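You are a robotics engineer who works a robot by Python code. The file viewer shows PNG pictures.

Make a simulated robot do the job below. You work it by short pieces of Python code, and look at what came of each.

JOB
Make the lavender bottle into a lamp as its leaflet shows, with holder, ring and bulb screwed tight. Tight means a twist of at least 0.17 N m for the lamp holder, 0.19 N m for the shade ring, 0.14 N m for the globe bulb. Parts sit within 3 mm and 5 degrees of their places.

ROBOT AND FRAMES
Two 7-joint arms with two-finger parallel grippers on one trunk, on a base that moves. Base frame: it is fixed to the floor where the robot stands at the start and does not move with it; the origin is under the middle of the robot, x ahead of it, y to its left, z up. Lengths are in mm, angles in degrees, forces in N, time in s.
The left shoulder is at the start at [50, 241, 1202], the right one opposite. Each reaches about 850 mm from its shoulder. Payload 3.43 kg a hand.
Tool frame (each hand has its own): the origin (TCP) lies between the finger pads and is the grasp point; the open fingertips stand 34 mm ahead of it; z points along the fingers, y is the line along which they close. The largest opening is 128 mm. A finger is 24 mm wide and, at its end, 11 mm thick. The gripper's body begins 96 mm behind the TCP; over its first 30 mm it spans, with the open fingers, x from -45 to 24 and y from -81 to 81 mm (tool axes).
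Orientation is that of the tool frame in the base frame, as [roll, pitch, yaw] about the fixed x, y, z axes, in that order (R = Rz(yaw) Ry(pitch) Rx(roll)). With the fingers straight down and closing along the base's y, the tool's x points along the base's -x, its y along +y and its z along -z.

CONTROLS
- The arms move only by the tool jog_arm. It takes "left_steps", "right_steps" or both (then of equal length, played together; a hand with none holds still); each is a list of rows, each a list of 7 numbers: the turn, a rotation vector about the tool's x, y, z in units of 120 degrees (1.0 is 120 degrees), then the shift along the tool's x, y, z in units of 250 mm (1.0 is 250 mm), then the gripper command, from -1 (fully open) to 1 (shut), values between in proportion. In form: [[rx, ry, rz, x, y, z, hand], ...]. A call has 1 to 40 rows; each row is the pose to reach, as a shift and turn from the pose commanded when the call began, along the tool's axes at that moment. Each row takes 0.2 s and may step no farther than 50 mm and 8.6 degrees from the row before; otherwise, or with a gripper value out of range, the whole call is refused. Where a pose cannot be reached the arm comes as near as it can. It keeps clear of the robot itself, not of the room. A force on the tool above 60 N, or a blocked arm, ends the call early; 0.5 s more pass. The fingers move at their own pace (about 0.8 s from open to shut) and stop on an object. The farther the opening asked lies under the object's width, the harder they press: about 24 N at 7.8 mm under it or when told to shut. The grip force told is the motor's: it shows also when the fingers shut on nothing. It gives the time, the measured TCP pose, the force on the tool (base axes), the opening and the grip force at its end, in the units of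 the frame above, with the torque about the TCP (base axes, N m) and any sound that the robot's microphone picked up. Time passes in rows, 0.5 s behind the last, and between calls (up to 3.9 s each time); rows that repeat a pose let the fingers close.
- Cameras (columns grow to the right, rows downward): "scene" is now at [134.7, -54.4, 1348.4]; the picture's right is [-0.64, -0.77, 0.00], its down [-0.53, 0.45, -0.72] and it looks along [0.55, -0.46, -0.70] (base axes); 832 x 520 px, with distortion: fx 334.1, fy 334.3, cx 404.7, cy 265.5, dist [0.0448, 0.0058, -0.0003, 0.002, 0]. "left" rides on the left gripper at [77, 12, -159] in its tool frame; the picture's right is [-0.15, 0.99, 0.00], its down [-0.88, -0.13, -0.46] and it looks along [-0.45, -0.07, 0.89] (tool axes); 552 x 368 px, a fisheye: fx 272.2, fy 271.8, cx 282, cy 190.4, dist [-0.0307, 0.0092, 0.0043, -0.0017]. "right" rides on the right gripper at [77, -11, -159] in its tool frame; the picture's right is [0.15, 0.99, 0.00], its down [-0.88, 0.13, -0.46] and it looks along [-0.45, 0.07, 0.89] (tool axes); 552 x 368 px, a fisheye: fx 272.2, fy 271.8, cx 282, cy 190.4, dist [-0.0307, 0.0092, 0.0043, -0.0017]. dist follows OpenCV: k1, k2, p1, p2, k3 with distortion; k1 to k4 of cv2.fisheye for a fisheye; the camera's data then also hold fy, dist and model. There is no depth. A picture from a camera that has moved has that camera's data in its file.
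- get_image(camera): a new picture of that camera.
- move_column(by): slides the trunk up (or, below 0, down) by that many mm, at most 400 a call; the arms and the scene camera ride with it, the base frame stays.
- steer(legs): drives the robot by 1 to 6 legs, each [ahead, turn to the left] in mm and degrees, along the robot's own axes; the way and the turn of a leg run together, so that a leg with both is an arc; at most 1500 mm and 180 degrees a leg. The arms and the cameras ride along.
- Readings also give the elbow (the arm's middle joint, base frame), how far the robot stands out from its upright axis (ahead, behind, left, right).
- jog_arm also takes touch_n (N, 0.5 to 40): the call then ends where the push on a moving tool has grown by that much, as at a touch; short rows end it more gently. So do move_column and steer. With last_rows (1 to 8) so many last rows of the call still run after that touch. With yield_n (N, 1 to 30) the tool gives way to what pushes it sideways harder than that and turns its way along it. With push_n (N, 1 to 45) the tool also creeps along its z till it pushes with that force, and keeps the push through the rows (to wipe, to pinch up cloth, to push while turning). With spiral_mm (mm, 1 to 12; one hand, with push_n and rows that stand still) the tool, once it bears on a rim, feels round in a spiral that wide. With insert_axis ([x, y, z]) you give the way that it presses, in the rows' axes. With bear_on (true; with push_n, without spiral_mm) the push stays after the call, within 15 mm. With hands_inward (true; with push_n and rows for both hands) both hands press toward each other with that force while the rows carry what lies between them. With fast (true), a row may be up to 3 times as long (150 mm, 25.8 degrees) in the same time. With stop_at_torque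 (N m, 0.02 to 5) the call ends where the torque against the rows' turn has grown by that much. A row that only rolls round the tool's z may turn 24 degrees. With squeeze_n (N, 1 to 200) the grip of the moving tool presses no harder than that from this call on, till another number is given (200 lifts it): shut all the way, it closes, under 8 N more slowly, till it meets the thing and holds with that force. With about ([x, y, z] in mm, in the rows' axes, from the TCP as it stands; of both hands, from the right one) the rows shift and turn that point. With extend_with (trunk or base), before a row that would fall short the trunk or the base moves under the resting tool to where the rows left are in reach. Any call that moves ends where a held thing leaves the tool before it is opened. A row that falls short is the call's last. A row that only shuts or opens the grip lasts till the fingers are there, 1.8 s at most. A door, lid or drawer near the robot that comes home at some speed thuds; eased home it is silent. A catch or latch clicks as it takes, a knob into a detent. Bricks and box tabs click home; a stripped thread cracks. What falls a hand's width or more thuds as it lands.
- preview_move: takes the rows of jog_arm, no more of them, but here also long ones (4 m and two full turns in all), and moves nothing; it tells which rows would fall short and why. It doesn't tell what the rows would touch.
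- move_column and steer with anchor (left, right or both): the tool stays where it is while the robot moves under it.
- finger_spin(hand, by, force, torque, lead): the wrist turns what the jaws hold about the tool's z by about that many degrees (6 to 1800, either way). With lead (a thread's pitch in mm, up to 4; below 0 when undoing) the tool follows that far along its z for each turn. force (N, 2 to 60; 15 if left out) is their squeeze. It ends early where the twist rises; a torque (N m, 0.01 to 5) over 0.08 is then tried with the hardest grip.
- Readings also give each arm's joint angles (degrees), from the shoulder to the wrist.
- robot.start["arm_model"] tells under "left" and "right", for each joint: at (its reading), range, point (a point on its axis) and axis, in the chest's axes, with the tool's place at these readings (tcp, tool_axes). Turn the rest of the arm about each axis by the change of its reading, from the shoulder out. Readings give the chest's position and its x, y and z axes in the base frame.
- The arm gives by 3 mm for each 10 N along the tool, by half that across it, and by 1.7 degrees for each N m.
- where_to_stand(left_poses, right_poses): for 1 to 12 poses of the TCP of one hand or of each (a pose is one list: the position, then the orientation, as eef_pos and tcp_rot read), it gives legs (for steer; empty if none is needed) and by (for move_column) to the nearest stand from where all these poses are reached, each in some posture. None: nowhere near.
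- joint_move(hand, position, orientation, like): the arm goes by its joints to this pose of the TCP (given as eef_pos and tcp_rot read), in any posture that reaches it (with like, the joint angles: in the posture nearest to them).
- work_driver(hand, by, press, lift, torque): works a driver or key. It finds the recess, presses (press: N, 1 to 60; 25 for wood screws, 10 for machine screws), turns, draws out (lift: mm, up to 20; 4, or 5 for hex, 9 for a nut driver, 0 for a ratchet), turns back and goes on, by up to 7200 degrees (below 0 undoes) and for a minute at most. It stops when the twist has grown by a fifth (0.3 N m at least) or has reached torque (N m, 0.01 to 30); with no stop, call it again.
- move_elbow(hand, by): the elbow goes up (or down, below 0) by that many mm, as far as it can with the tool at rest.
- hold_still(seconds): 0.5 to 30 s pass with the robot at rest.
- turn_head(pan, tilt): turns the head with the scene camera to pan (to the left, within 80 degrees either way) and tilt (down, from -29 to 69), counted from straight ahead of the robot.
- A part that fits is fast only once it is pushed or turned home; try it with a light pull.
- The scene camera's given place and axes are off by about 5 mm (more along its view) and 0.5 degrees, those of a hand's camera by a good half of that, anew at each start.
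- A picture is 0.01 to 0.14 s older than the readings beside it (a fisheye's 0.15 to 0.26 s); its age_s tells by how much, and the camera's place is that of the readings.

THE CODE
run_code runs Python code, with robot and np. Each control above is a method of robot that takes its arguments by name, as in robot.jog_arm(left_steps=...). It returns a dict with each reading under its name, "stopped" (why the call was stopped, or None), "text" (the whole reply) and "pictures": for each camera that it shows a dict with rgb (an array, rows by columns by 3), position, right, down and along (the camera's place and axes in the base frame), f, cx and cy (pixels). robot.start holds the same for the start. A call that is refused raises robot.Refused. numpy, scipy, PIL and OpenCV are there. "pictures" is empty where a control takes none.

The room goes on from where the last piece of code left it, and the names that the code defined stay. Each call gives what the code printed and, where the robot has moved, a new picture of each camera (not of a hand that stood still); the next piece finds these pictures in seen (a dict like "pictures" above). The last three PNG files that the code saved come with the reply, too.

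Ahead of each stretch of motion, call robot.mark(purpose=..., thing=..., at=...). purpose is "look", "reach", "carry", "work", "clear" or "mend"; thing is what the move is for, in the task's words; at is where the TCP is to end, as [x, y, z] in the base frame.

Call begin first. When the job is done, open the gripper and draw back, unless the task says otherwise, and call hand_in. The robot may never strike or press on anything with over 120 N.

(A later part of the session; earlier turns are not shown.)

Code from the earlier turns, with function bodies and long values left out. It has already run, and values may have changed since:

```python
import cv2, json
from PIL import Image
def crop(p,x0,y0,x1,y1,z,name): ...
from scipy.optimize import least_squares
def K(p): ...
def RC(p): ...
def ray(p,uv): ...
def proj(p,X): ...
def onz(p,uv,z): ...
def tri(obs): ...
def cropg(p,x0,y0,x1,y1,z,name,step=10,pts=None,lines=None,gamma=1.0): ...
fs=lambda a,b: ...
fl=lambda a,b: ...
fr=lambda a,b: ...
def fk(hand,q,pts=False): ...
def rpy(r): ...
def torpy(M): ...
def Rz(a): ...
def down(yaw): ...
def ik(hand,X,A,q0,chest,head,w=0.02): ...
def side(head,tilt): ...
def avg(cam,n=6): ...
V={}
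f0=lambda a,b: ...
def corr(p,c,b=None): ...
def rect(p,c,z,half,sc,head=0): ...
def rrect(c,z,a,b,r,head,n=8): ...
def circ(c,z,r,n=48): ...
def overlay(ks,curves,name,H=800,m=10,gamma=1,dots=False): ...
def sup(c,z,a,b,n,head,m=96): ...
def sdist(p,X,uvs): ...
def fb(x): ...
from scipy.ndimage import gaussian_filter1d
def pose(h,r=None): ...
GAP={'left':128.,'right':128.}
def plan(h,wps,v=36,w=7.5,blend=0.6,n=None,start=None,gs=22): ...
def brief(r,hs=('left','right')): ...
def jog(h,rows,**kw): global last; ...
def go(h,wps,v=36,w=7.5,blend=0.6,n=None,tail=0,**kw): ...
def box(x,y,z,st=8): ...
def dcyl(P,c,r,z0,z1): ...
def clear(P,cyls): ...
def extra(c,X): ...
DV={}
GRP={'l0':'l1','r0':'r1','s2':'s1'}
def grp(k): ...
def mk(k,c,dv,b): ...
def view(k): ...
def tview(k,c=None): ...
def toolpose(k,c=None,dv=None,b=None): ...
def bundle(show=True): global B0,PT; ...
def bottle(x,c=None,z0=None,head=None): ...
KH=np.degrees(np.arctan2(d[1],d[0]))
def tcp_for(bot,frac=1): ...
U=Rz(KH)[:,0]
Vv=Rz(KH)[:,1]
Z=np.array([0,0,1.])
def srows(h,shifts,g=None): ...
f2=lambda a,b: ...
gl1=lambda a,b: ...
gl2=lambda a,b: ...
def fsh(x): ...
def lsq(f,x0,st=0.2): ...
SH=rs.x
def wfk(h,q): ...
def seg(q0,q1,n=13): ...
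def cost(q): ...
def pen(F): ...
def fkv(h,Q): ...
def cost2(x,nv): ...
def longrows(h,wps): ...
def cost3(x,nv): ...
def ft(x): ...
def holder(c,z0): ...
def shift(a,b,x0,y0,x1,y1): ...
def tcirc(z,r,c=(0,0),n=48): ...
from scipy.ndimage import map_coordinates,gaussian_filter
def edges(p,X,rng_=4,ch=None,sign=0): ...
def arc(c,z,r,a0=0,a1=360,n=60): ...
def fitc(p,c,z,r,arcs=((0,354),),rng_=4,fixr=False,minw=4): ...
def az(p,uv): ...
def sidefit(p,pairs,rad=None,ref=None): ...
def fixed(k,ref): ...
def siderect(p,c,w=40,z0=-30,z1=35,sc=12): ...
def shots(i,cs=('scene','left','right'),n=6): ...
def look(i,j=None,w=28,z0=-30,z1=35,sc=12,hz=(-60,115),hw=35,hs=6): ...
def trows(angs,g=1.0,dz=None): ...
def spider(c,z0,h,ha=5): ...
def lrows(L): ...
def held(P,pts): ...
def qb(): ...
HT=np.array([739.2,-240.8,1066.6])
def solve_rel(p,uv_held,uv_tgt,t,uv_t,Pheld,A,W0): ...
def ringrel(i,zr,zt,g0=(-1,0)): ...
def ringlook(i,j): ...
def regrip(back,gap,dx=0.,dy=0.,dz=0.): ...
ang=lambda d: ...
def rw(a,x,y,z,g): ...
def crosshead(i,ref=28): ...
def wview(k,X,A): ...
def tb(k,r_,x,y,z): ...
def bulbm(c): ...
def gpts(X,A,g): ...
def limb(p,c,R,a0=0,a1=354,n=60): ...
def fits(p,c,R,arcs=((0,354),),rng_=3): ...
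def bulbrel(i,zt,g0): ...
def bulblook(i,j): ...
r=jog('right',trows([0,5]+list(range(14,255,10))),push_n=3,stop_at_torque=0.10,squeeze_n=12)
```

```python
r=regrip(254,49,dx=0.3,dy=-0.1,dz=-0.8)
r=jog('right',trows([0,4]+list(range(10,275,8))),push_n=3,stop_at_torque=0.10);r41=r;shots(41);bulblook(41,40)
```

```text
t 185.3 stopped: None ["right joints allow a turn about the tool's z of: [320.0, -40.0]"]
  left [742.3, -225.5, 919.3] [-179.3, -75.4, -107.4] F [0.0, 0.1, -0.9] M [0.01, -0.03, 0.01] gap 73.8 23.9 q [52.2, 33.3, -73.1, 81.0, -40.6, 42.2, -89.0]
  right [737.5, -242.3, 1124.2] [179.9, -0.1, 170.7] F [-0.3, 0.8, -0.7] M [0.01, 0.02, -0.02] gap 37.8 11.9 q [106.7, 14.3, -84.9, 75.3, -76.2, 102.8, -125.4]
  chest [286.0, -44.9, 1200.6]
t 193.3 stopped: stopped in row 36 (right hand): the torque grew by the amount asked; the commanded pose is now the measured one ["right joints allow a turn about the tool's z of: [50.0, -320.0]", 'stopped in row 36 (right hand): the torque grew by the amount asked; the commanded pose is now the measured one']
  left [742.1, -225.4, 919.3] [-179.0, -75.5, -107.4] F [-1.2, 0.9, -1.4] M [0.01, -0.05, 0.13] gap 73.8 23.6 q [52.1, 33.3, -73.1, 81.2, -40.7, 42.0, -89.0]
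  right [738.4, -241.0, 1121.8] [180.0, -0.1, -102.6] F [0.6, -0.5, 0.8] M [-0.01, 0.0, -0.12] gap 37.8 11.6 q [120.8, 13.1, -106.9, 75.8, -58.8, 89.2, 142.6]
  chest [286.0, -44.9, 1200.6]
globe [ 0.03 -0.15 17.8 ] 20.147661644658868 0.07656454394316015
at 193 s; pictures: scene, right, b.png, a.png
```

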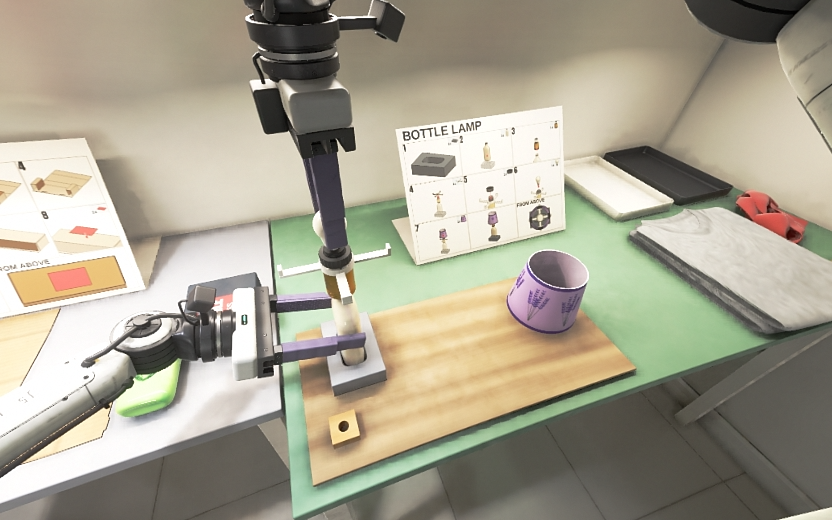

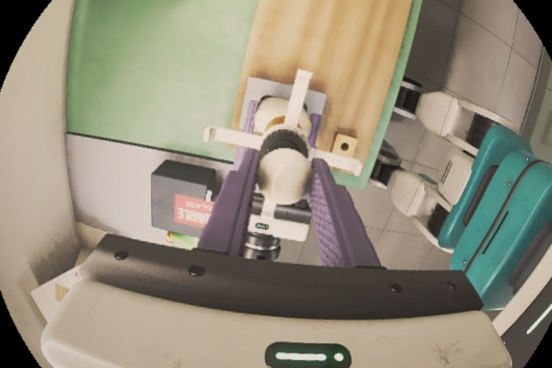

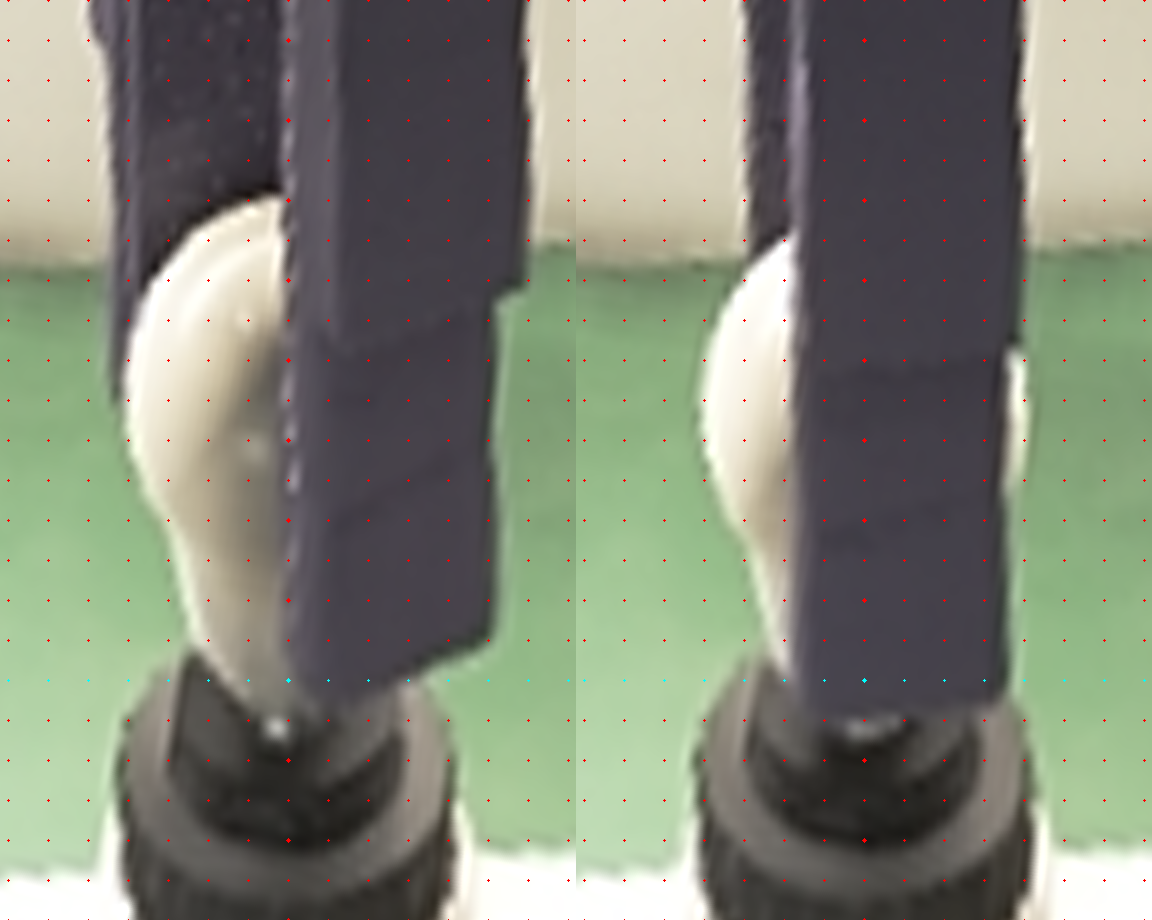

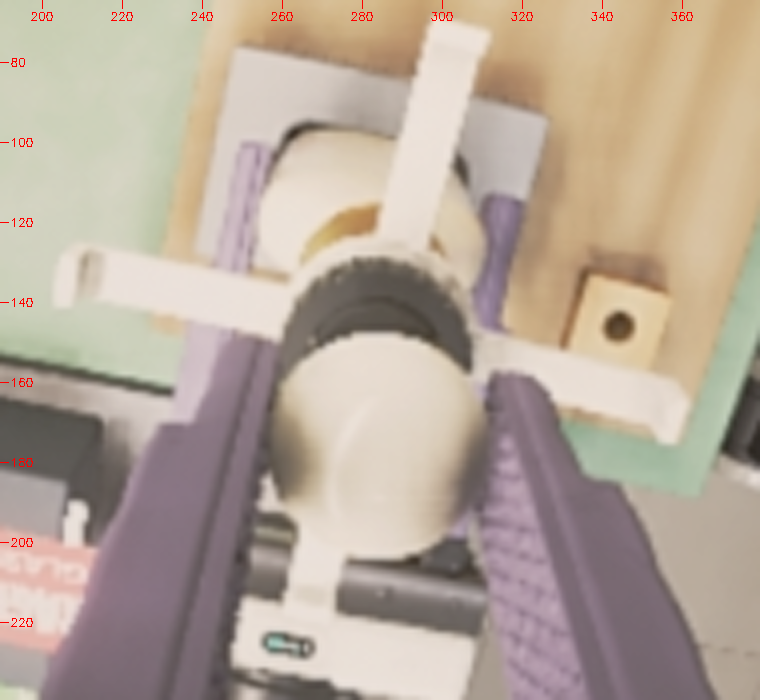

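```python
for it in range(8):
    r=jog('right',trows([1,2,3]))
    tq=(r['right_moment'][2]-r['left_moment'][2])/2;print('twist',tq)
    if tq>=0.205: break
r42=r;shots(42);bulblook(42,41);print('cross',crosshead(42,28) if 0 else '')
```

```text
t 194.2 stopped: None ["right joints allow a turn about the tool's z of: [50.0, -320.0]"]
  left [742.2, -225.5, 919.3] [-179.1, -75.6, -107.9] F [0.0, -0.4, -0.4] M [-0.03, -0.08, -0.12] gap 73.8 23.8 q [52.2, 33.1, -73.1, 80.8, -40.6, 42.5, -89.2]
  right [738.5, -241.1, 1121.7] [180.0, 0.1, -105.2] F [0.4, 0.0, 0.5] M [-0.01, 0.0, 0.15] gap 37.8 11.3 q [121.0, 13.0, -107.2, 75.7, -58.6, 89.1, 145.0]
  chest [286.1, -45.0, 1200.6]
twist 0.135
t 195.0 stopped: None ["right joints allow a turn about the tool's z of: [40.0, -320.0]"]
  left [742.4, -225.3, 919.3] [-179.3, -75.7, -107.5] F [0.8, 0.3, -1.6] M [-0.09, -0.03, -0.17] gap 73.8 23.5 q [52.2, 33.1, -73.0, 80.6, -40.4, 42.7, -89.4]
  right [737.8, -240.5, 1122.3] [179.9, -0.1, -108.1] F [-0.6, -0.8, -0.7] M [-0.04, 0.04, 0.17] gap 37.8 11.2 q [121.1, 12.7, -107.6, 75.4, -58.2, 89.1, 147.7]
  chest [286.1, -44.9, 1200.6]
twist 0.17
t 195.8 stopped: None ["right joints allow a turn about the tool's z of: [40.0, -330.0]"]
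  left [742.2, -225.5, 919.3] [-179.1, -75.6, -107.6] F [0.5, -0.5, -1.4] M [-0.05, 0.03, -0.16] gap 73.8 23.4 q [52.2, 33.2, -73.1, 80.8, -40.6, 42.5, -89.1]
  right [738.7, -241.3, 1122.0] [179.9, 0.0, -110.8] F [-0.7, -0.8, -0.5] M [0.0, 0.04, 0.19] gap 37.8 11.6 q [121.4, 12.8, -107.9, 75.6, -57.9, 88.8, 150.3]
  chest [286.1, -44.9, 1200.6]
twist 0.175
t 196.7 stopped: None ["right joints allow a turn about the tool's z of: [20.0, -330.0]"]
  left [742.1, -225.5, 919.3] [-179.0, -75.5, -107.6] F [1.1, -1.4, -0.2] M [-0.03, -0.04, -0.2] gap 73.8 24.2 q [52.2, 33.2, -73.1, 80.9, -40.6, 42.4, -89.1]
  right [738.6, -241.4, 1122.0] [179.9, 0.1, -113.9] F [-0.1, 0.3, -0.2] M [-0.02, -0.02, 0.2] gap 37.8 12.2 q [121.6, 12.8, -108.3, 75.7, -57.6, 88.5, 153.3]
  chest [286.0, -45.0, 1200.6]
twist 0.2
t 197.5 stopped: None ["right joints allow a turn about the tool's z of: [30.0, -330.0]"]
  left [742.1, -225.5, 919.3] [-179.0, -75.6, -107.6] F [1.1, -0.5, -1.0] M [-0.05, 0.04, -0.24] gap 73.8 23.7 q [52.2, 33.2, -73.1, 80.9, -40.6, 42.4, -89.1]
  right [738.6, -241.3, 1121.9] [179.9, 0.0, -116.9] F [-1.7, 0.5, 0.8] M [-0.03, 0.0, 0.26] gap 37.8 11.7 q [121.9, 12.7, -108.7, 75.7, -57.3, 88.3, 156.1]
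  chest [286.1, -44.9, 1200.6]
twist 0.25
globe [-0.01 -0.1  17.8 ] 20.204045811443084 0.1063019688054272
cross
at 197 s; pictures: scene, right, b.png, a.png
```

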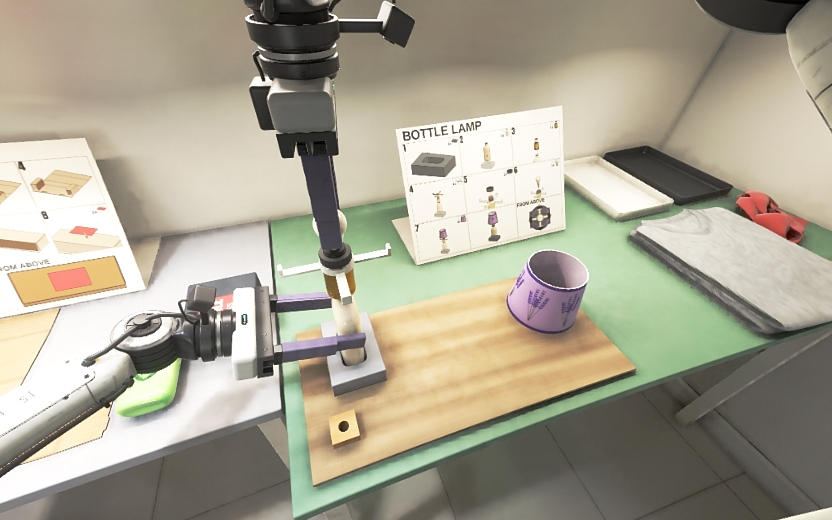

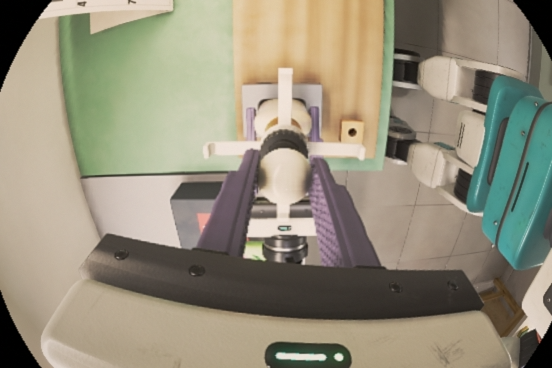

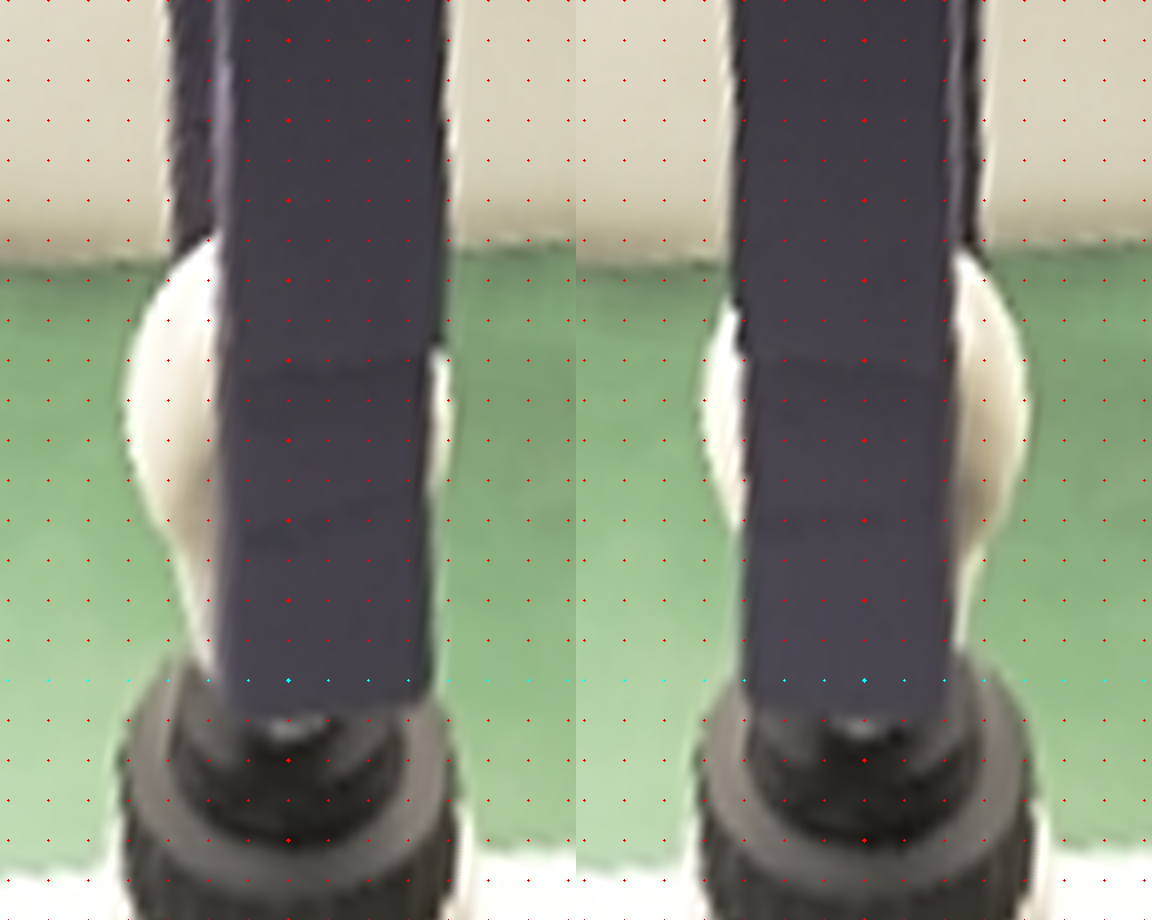

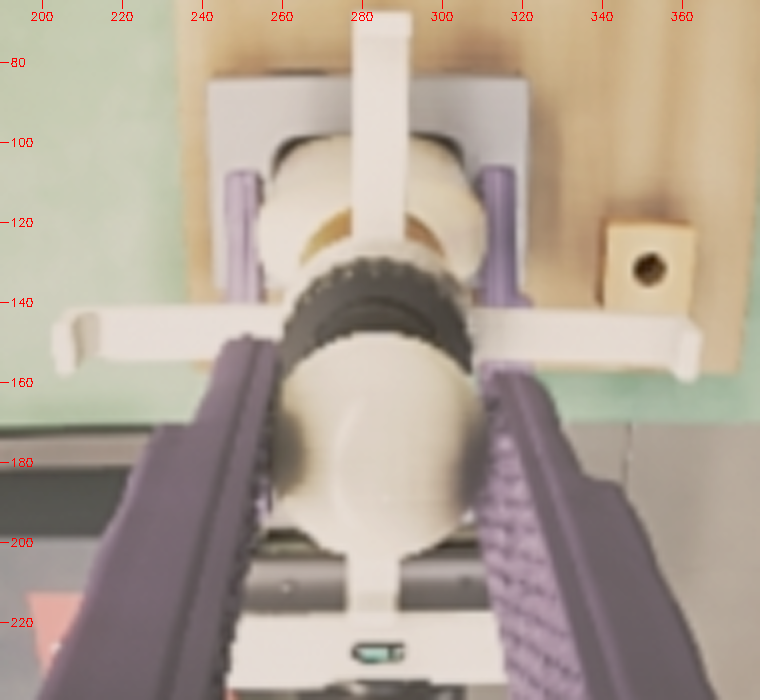

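```python
ZB=PT['bFL'][2];rs=lsq(fsh,SH);SH=rs.x;print(SH,rs.fun.std(),'sprig az',ang(PT['sprig']-SH[:3])-KH)
X42,A42=pose('right',r42);AS=down(KH+90)
wp=[(X42+Z*62,A42,75),([680,-430,1130],AS,128),(np.r_[SH[:2]+[3,12],1030],AS,128),(np.r_[SH[:2],990],AS,128),(np.r_[SH[:2],SH[2]+34+10],AS,128)]
GAP['right']=56;rows,P=plan('right',wp,v=42,blend=0.55);rows=[[0.]*6+[1-56/64]]+rows
CY={'bulb':(HT,20,1067,1125),'cross':(HT,75,1035,1051),'shade':(SH,53,808,918)};print(len(rows),clear(P,CY))
pv=robot.preview_move(right_steps=rows+longrows('right',[(np.r_[SH[:2],930],AS),(np.r_[SH[:2],1050],AS),([690,-390,1255],AS),(np.r_[HT[:2],1265],AS),(np.r_[HT[:2],1160],AS)]))['text'];print(pv);assert 'every row' in pv
robot.mark(purpose="reach",thing="lamp shade",at=[float(SH[0]),float(SH[1]),float(SH[2]+12)])
r=jog('right',rows);r43=r;shots(43)
DV['r43']=np.zeros(6);GRP['s43']='s7'
def shade(c,zt,rt=None,rb=None): return [circ(c,zt,rt or SH[3],72),circ(c,zt-(SH[2]-ZB),rb or SH[4],72)]
overlay(['r43'],shade(SH,SH[2])+[PT['bFR']],'a.png',H=800,dots=True,m=14)
Xt,At=toolpose('r43');g=64;tips=np.array([[x,y,34] for x in(-12,12) for y in(-g-11,-g,g,g+11)])
overlay(['s43'],shade(SH,SH[2])+[tips@At.T+Xt],'b.png',H=800,dots=True,m=14)
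```

```text
[ 613.96 -611.62  918.07   51.93   66.82] 0.6095160820883703 sprig az 119.79429961027022
16 {'bulb': np.float64(10.0), 'cross': np.float64(50.6), 'shade': np.float64(15.0)}
every row is in reach
t 201.6 stopped: None ["right joints allow a turn about the tool's z of: [60.0, -280.0]"]
  left [742.0, -225.4, 919.3] [-179.1, -75.6, -107.3] F [0.9, 0.8, -0.4] M [-0.07, 0.01, 0.0] gap 73.8 23.8 q [52.0, 33.3, -73.1, 81.2, -40.6, 41.9, -89.1]
  right [612.0, -610.3, 961.1] [-179.8, 0.1, -107.7] F [-0.4, 0.3, 0.5] M [-0.02, -0.02, -0.02] gap 128.1 0.0 q [111.6, 63.8, -120.8, 85.5, -79.6, 79.5, 108.0]
  chest [285.0, -45.5, 1201.0]
at 202 s; pictures: scene, right, a.png, b.png
```

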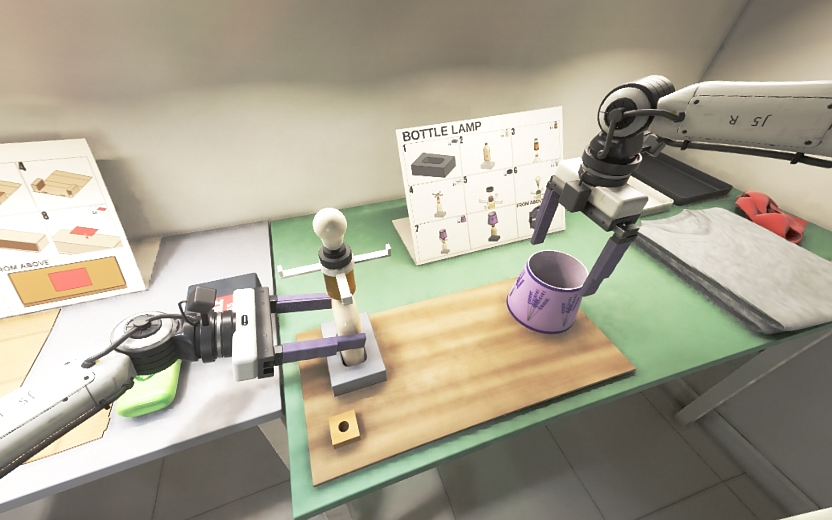

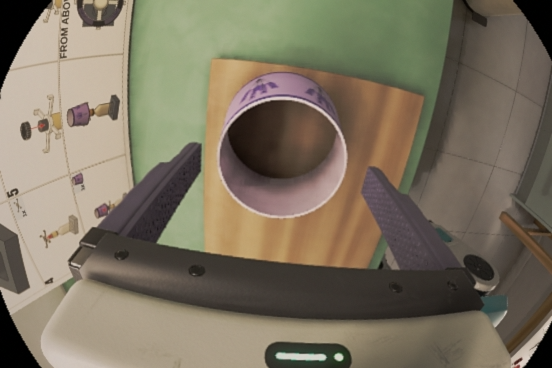

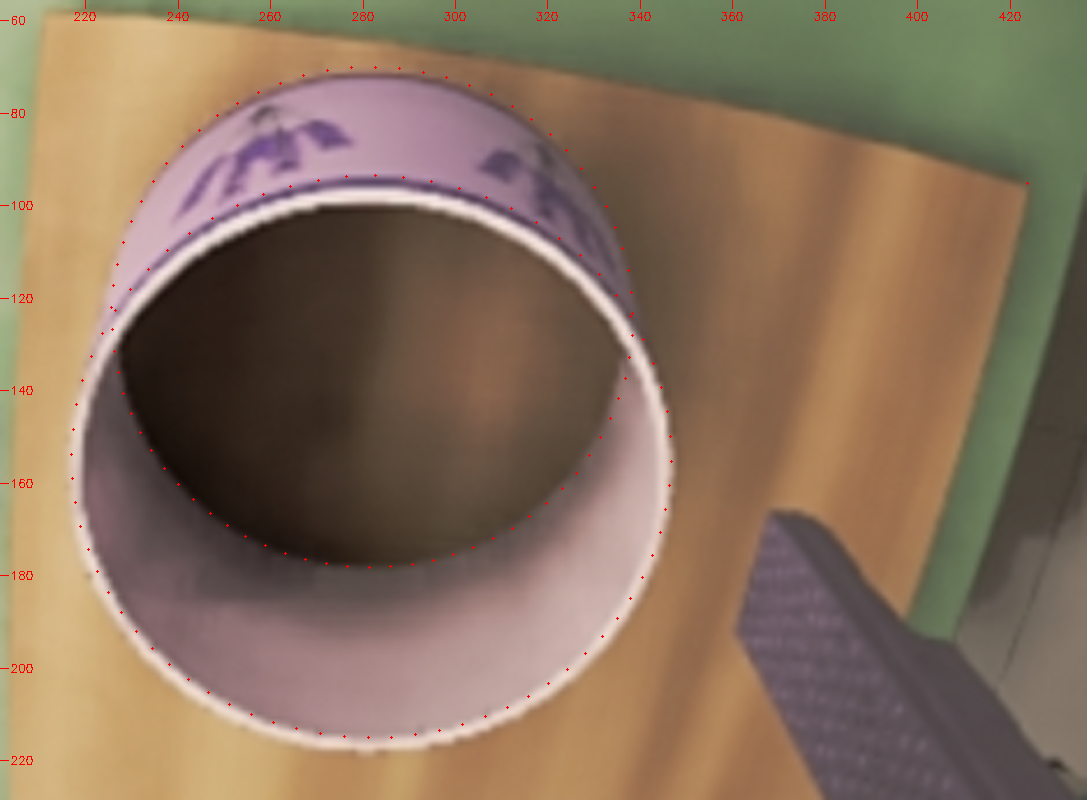

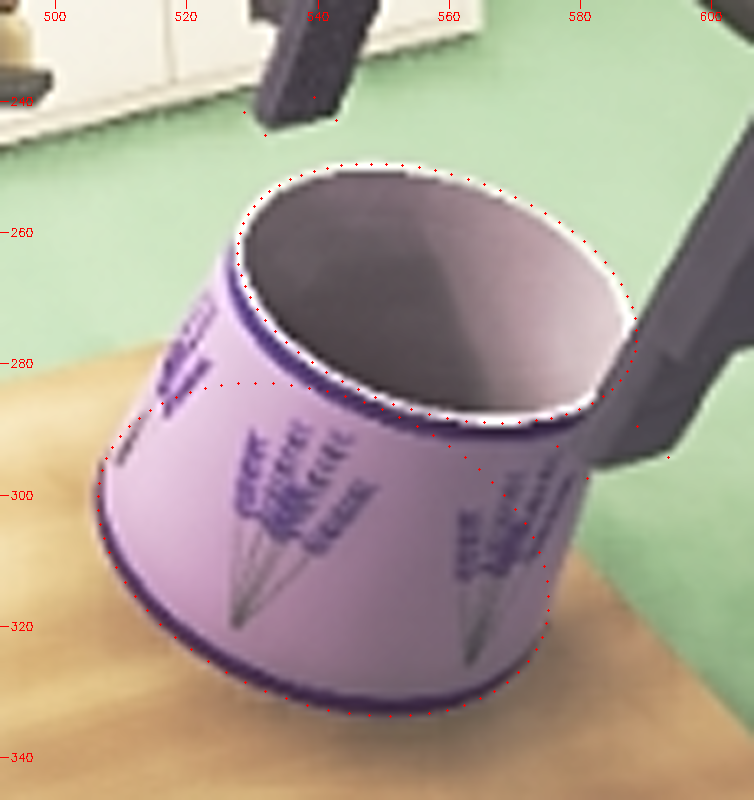

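```python
t=tview('r43');zt=43.5
def ridge(p,c,z,r,arcs=((0,354),),rng_=4):
    x=np.array([c[0],c[1],r],float);im=p['rgb'].astype(float)[...,1]
    for it in range(3):
        E=[]
        for a in arcs:
            uv=proj(p,arc(x,z,x[2],*a));tn=np.gradient(uv,axis=0);nr=np.c_[tn[:,1],-tn[:,0]];nr/=np.linalg.norm(nr,axis=1)[:,None];w_=rng_ if it==0 else 2;ss=np.arange(-w_,w_,.1)
            for u,b in zip(uv,nr):
                q=u+ss[:,None]*b;E.append(q[gaussian_filter1d(map_coordinates(im,[q[:,1],q[:,0]],order=1),6).argmax()])
        Q=onz(p,np.array(E),z)[:,:2];rr=least_squares(lambda y:np.linalg.norm(Q-y[:2],axis=1)-y[2],x,loss='cauchy',f_scale=.3);x=rr.x
    return np.r_[x,np.median(np.abs(rr.fun))]
print(At.T@(SH[:3]-Xt))
for z in(42,43.5,45): print(z,ridge(t,(-1,-1),z,51),fitc(t,(-1,-1),z+110,66.5,((-70,70),),rng_=3),fitc(t,(-1,-1),z+110,65,((110,250),),rng_=3))
print(ridge(view('r10'),SH,SH[2],51,rng_=2),ridge(view('l2'),SH,SH[2],51,rng_=2),ridge(view('s1'),SH,SH[2],51,rng_=2))
im=np.rot90(V['r43']['rgb'][0:280,0:140],-1);Image.fromarray(cv2.resize(np.ascontiguousarray(im),None,fx=5,fy=5,interpolation=cv2.INTER_CUBIC)).save('a.png')
```

```text
[ 3.34 -2.22 42.78]
42 [ 1.26 -2.42 51.03  0.09] [-0.33 -1.6  67.77  0.12] [ 2.34 -2.03 65.09  0.14]
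43.5 [ 0.69 -2.34 51.41  0.1 ] [-0.68 -1.54 68.09  0.12] [ 1.95 -1.97 65.38  0.14]
45 [ 0.13 -2.26 51.8   0.1 ] [-1.07 -1.49 68.43  0.12] [ 1.61 -1.91 65.71  0.14]
[ 614.63 -611.8    50.75    0.33] [ 617.41 -616.71   50.54    1.57] [ 614.98 -611.3    51.32    0.27]
at 202 s; pictures: a.png
```

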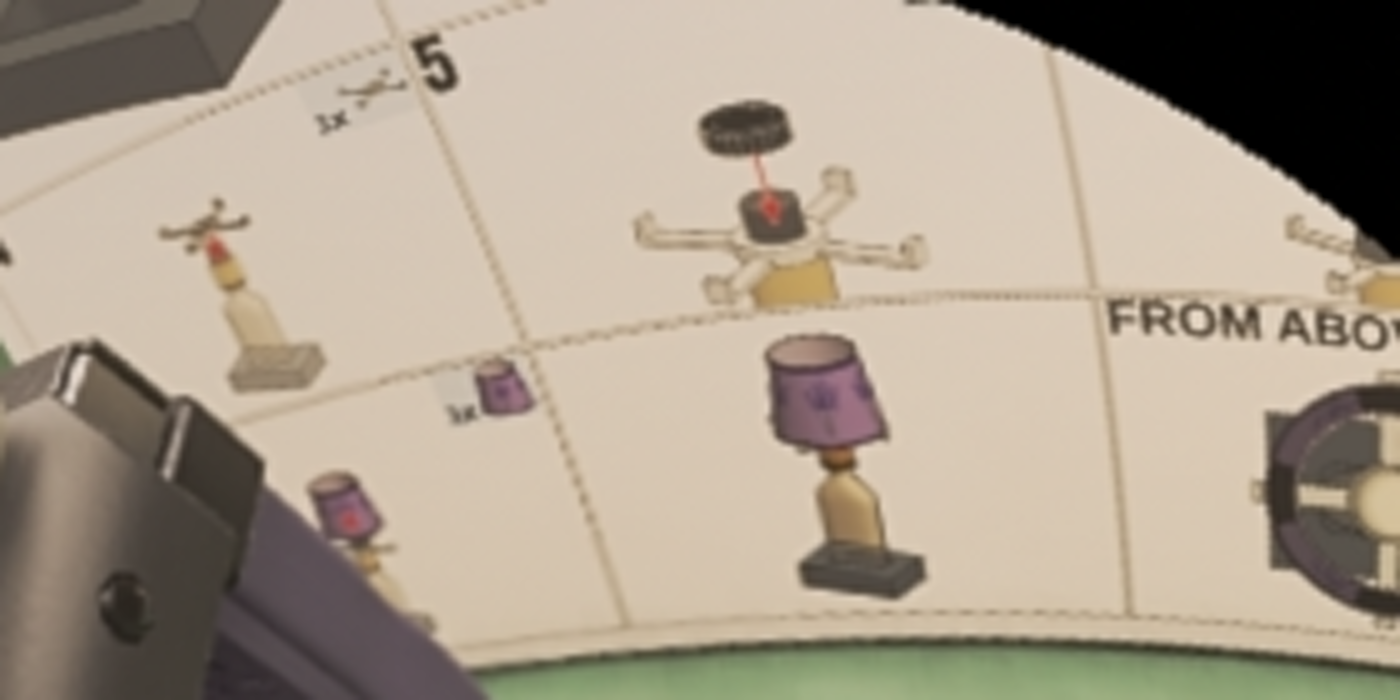

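```python
r=jog('right',lrows([(.5,-1.2,4,128),(1,-2.3,13,126),(1,-2.3,23,122),(1,-2.3,28.7,120),(1,-2.3,28.7,0)]),squeeze_n=7);r44=r;shots(44,('right','scene'))
t=tview('r44')
for z in(13,14.5): print(z,ridge(t,(0,0),z,51.2,((-60,60),(120,240))),fitc(t,(0,0),z+110,67,((-50,50),),rng_=2,fixr=True),fitc(t,(0,0),z+110,65,((110,250),),rng_=3,fixr=True))
overlay([t],[tcirc(14,51.2),tcirc(124,67)],'a.png',H=800,dots=True,m=25)
```

```text
t 204.0 stopped: None ["right joints allow a turn about the tool's z of: [60.0, -280.0]"]
  left [742.0, -225.4, 919.3] [-179.1, -75.6, -107.3] F [-0.7, 0.8, -0.2] M [-0.01, 0.01, 0.02] gap 73.8 23.8 q [52.0, 33.3, -73.1, 81.2, -40.6, 41.9, -89.1]
  right [611.9, -611.6, 932.5] [-179.9, 0.1, -107.7] F [0.5, 0.1, -1.2] M [0.05, 0.0, -0.05] gap 107.7 4.7 q [108.0, 63.2, -121.2, 84.5, -80.2, 75.8, 107.7]
  chest [285.0, -45.5, 1201.0]
13 [-0.2  -0.36 50.44  0.2 ] [-1.64  0.21 67.    0.19] [ 1.24  0.1  65.    0.38]
14.5 [-0.87 -0.24 50.88  0.2 ] [-1.68  0.33 67.    0.11] [ 0.47  0.2  65.    0.36]
at 204 s; pictures: scene, right, a.png
```

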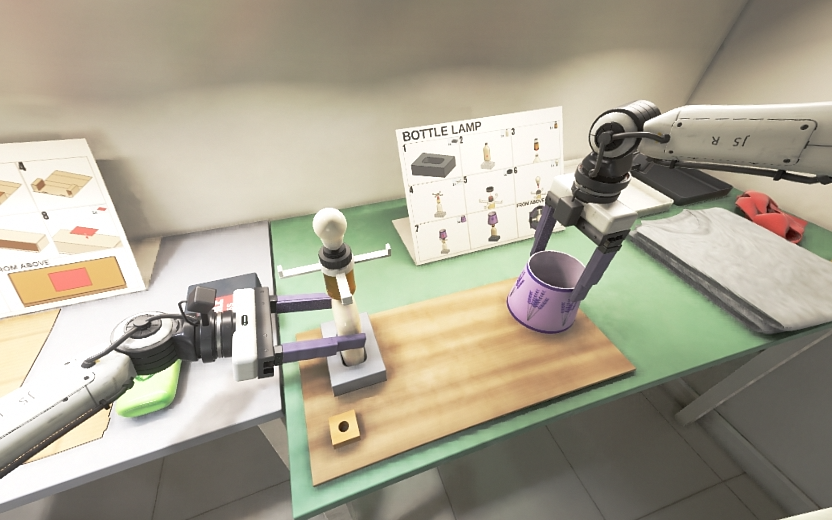

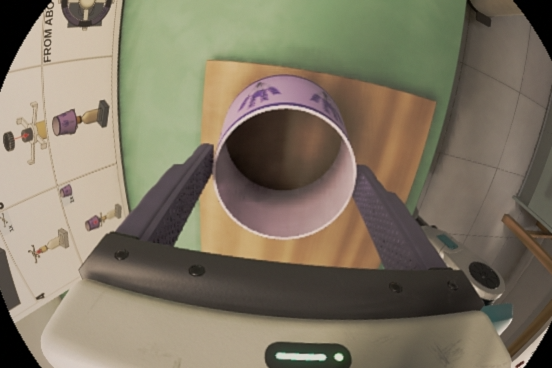

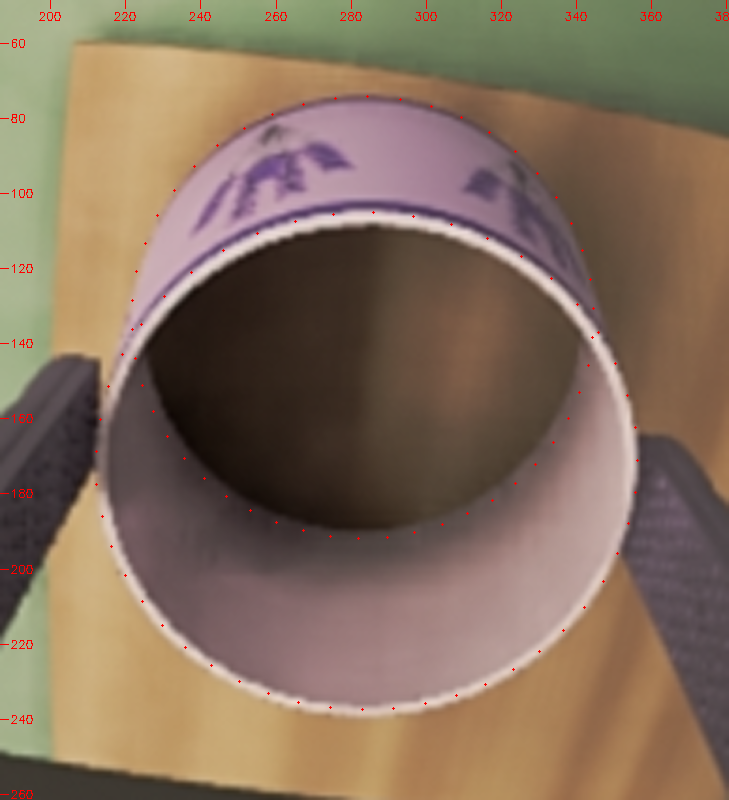

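```python
X,A=pose('right');HT2=np.array([738.6,-241.0,1066.6]);T0=np.r_[HT2[:2],1040.5]-AS@[-.6,0,124.5]
robot.mark(purpose="carry",thing="lamp shade",at=list(map(float,T0)))
wp=[(X+[0,4,80],AS),([652,-485,1215],AS),([698,-355,1268],AS),(np.r_[T0[:2],1268],AS),(T0+Z*50,AS),(T0+Z*20,AS)]
rows,P=plan('right',wp,v=30,blend=0.7)
CY={'bulb':(HT,20,1067,1125),'cross':(HT,75,1035,1051)}
print(len(rows),clear(P,CY),held(P,np.vstack([circ((0,0),14+110*f,51+16*f,72) for f in np.linspace(0,1,12)])))
pv=robot.preview_move(right_steps=rows)['text'];print(pv);assert 'every row' in pv
r=jog('right',rows,squeeze_n=9);r45=r;shots(45)
t=tview('r45')
for z in(14.5,): print(z,ridge(t,(0,0),z,51.2,((-60,60),(120,240))),fitc(t,(0,0),z+110,67,((-50,50),),rng_=3,fixr=True),fitc(t,(0,0),z+110,65,((110,250),),rng_=3,fixr=True))
g1=cropg(V['r45'],190,45,380,250,5,'a.png',10);f1=cropg(V['s45'],255,130,405,325,6,'b.png',10)
```

```text
25 {'bulb': np.float64(26.0), 'cross': np.float64(100.0)} {'bulb': np.float64(19.0), 'cross': np.float64(10.0)}
every row is in reach
t 209.4 stopped: None ["right joints allow a turn about the tool's z of: [50.0, -320.0]"]
  left [742.0, -225.5, 919.3] [-179.2, -75.5, -107.2] F [-0.2, 0.0, 0.0] M [-0.04, 0.01, 0.02] gap 73.8 23.9 q [52.1, 33.4, -73.2, 81.3, -40.7, 41.8, -88.9]
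  right [738.7, -241.3, 1185.8] [-179.5, 0.1, -107.0] F [0.6, 0.2, -0.6] M [0.01, 0.01, 0.01] gap 102.0 7.5 q [125.8, 10.6, -105.5, 67.8, -54.8, 96.3, 143.4]
  chest [286.2, -45.7, 1199.1]
14.5 [-0.78 -2.36 50.9   0.5 ] [-1.66 -0.12 67.    0.43] [ 3.18  0.11 65.    1.09]
at 209 s; pictures: scene, right, a.png, b.png
```

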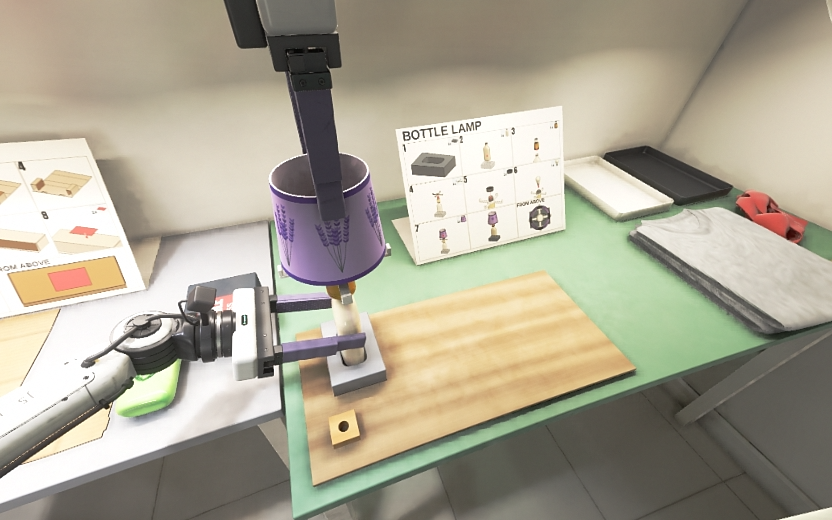

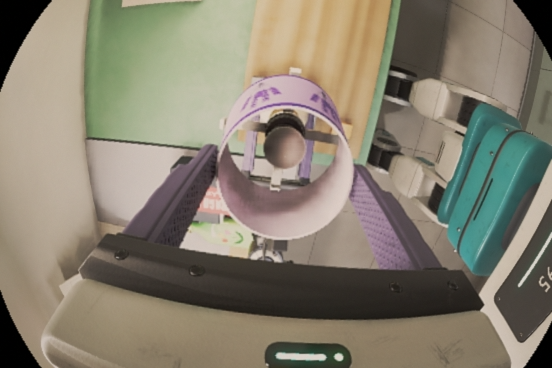

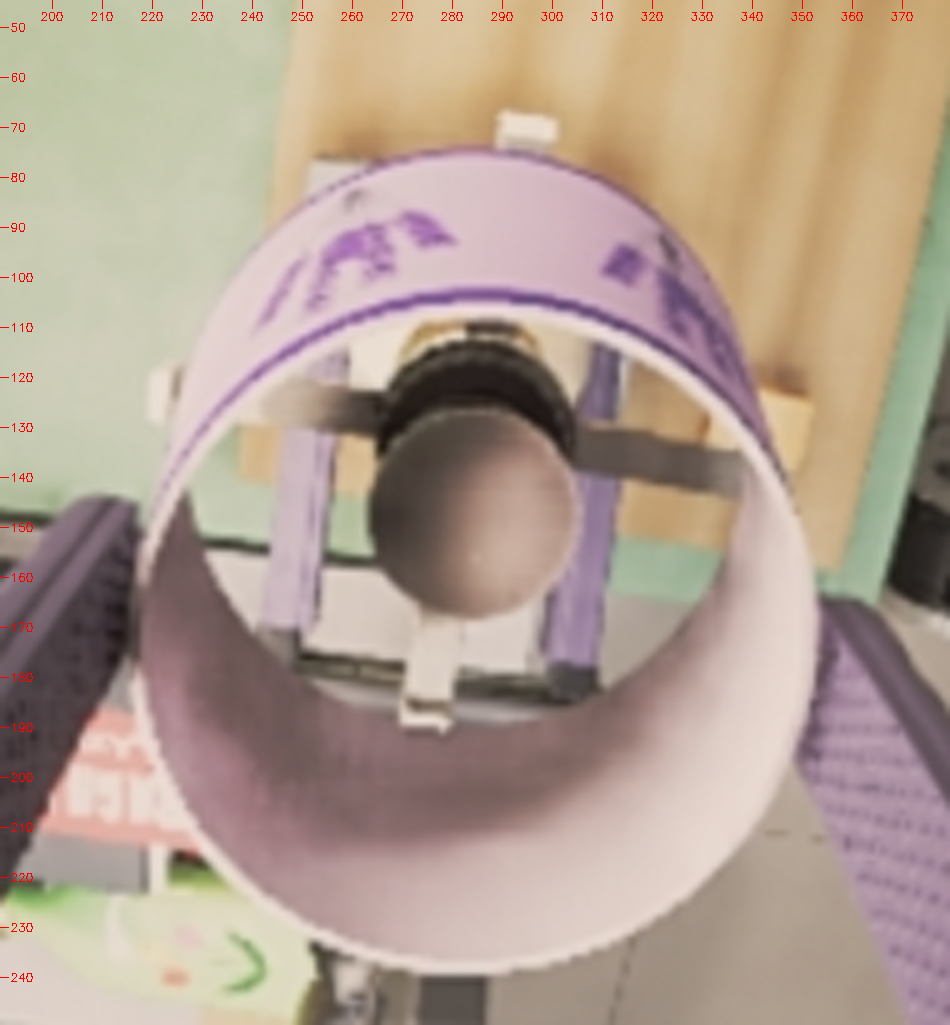

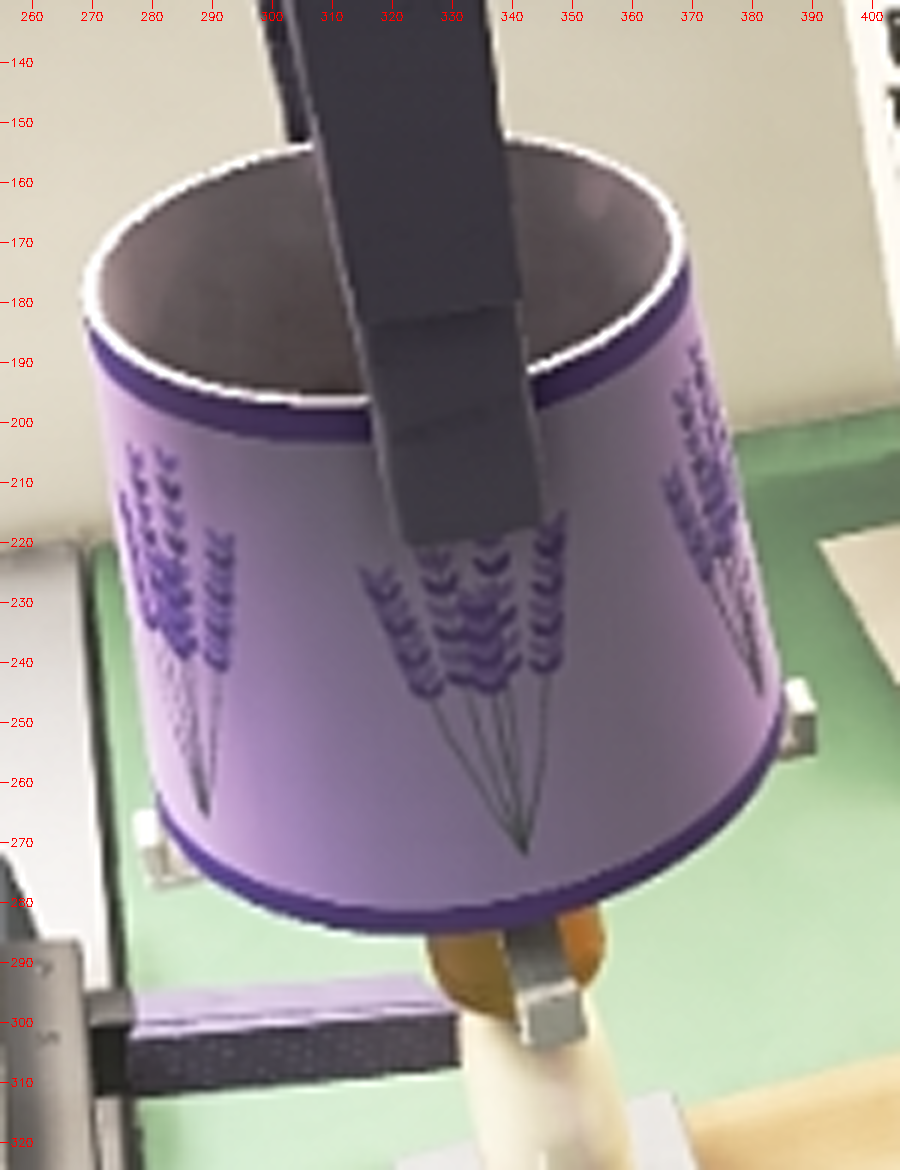

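```python
GRP['s45']='s7';p=view('s45');X,A=pose('right')
zh=X[2]-1050.5
print('hooks',onz(t,np.array([g1(526,122),g1(160,397),g1(424,722)]),zh))
c,R,uv,e=fits(t,[0,0,X[2]-1104.2],20);print('globe',onz(t,uv,X[2]-1104.2),R,e)
print('shade near',fitc(t,(-1,0),124.5,67,((-75,-12),(12,70)),rng_=2,fixr=True),fitc(t,(-1,0),124.5,67,((-75,-12),(12,70)),rng_=2),'far',fitc(t,(0,0),124.5,65,((105,135),(225,255)),rng_=2.5,fixr=True))
print('hooks, head');sidefit(p,[(f1(148,818),f1(797,688))],ref=HT2)
print('shade, head');sidefit(p,[(f1(157,800),f1(783,690)),(f1(84,310),f1(689,240))],ref=HT2)
for z in(1059,1061,1063): c_=fitc(p,HT2,z,67,((85,240),),rng_=3);print(z,c_,(c_[:2]-HT2[:2])@U[:2],(c_[:2]-HT2[:2])@Vv[:2])
print('cross centre in head',(onz(p,f1(148,818),1050.5)+onz(p,f1(797,688),1050.5))/2)
```

```text
hooks [[ 73.44   1.38 135.3 ]
 [  2.17 -69.76 135.3 ]
 [-69.71  -0.09 135.3 ]]
globe [ 1.38  0.65 81.6 ] 19.915342298370035 0.19274242831947141
shade near [-2.7   1.8  67.    1.04] [ 3.72  0.45 61.8   0.27] far [ 4.72 -0.56 65.    0.91]
hooks, head
  du 0.02 dv 0.28 r 69.48 z 1063.2
shade, head
  du 0.03 dv 0.44 r 66.59 z 1064.4
  du 0.01 dv 0.15 r 52.63 z 1169.8
1059 [ 745.22 -242.62   69.08    0.16] 6.807323756779798 0.4037367519997958
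1061 [ 742.97 -241.78   68.62    0.16] 4.400706361631445 0.5476864002381142
1063 [ 740.71 -240.92   68.14    0.15] 1.991784779453587 0.702187778611062
cross centre in head [ 738.9  -241.66 1050.5 ]
at 209 s; pictures: none, as the robot has not moved
```

```python
r=jog('right',lrows([(.4,.3,2,0),(.7,.5,5,0),(.7,.5,8,0)]+[(.7,.5,z,0) for z in np.arange(10,24,1.3)]),touch_n=2,squeeze_n=5);r46=r;shots(46)
print(r45['right_eef_pos'][2]-r['right_eef_pos'][2])
g1=cropg(V['r46'],190,45,380,250,5,'a.png',10);f1=cropg(V['s46'],255,140,405,325,6,'b.png',10)
GRP['s46']='s7';p=view('s46')
for z in(1039,1041,1043): c_=fitc(p,HT2,z,67,((85,150),(175,240)),rng_=3);print(z,c_,(c_[:2]-HT2[:2])@U[:2],(c_[:2]-HT2[:2])@Vv[:2])
```

```text
t 212.6 stopped: stopped in row 14 (right hand): the force on the tool changed by as much as was asked; the commanded pose now lies on the row's line, as far along as the tool got ["right joints allow a turn about the tool's z of: [30.0, -320.0]", "stopped in row 14 (right hand): the force on the tool changed by as much as was asked; the commanded pose now lies on the row's line, as far along as the tool got"]
  left [742.0, -225.4, 919.3] [-179.1, -75.6, -107.3] F [0.1, 0.7, 0.7] M [-0.02, -0.02, 0.02] gap 73.8 23.5 q [52.1, 33.4, -73.1, 81.2, -40.7, 41.9, -89.0]
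  right [738.3, -240.3, 1166.7] [-179.6, 0.1, -107.0] F [0.0, 0.1, 1.1] M [-0.02, 0.06, 0.0] gap 102.6 6.7 q [124.5, 11.6, -106.1, 70.8, -55.8, 93.8, 144.6]
  chest [286.2, -45.6, 1199.1]
19.09999999999991
1039 [ 744.26 -242.58   68.75    0.15] 5.870715910948099 0.16473133923738087
1041 [ 742.17 -241.79   68.32    0.14] 3.643854339473961 0.3035272183423105
1043 [ 740.07 -240.99   67.88    0.14] 1.399614041730437 0.44336534224816027
at 213 s; pictures: scene, right, a.png, b.png
```

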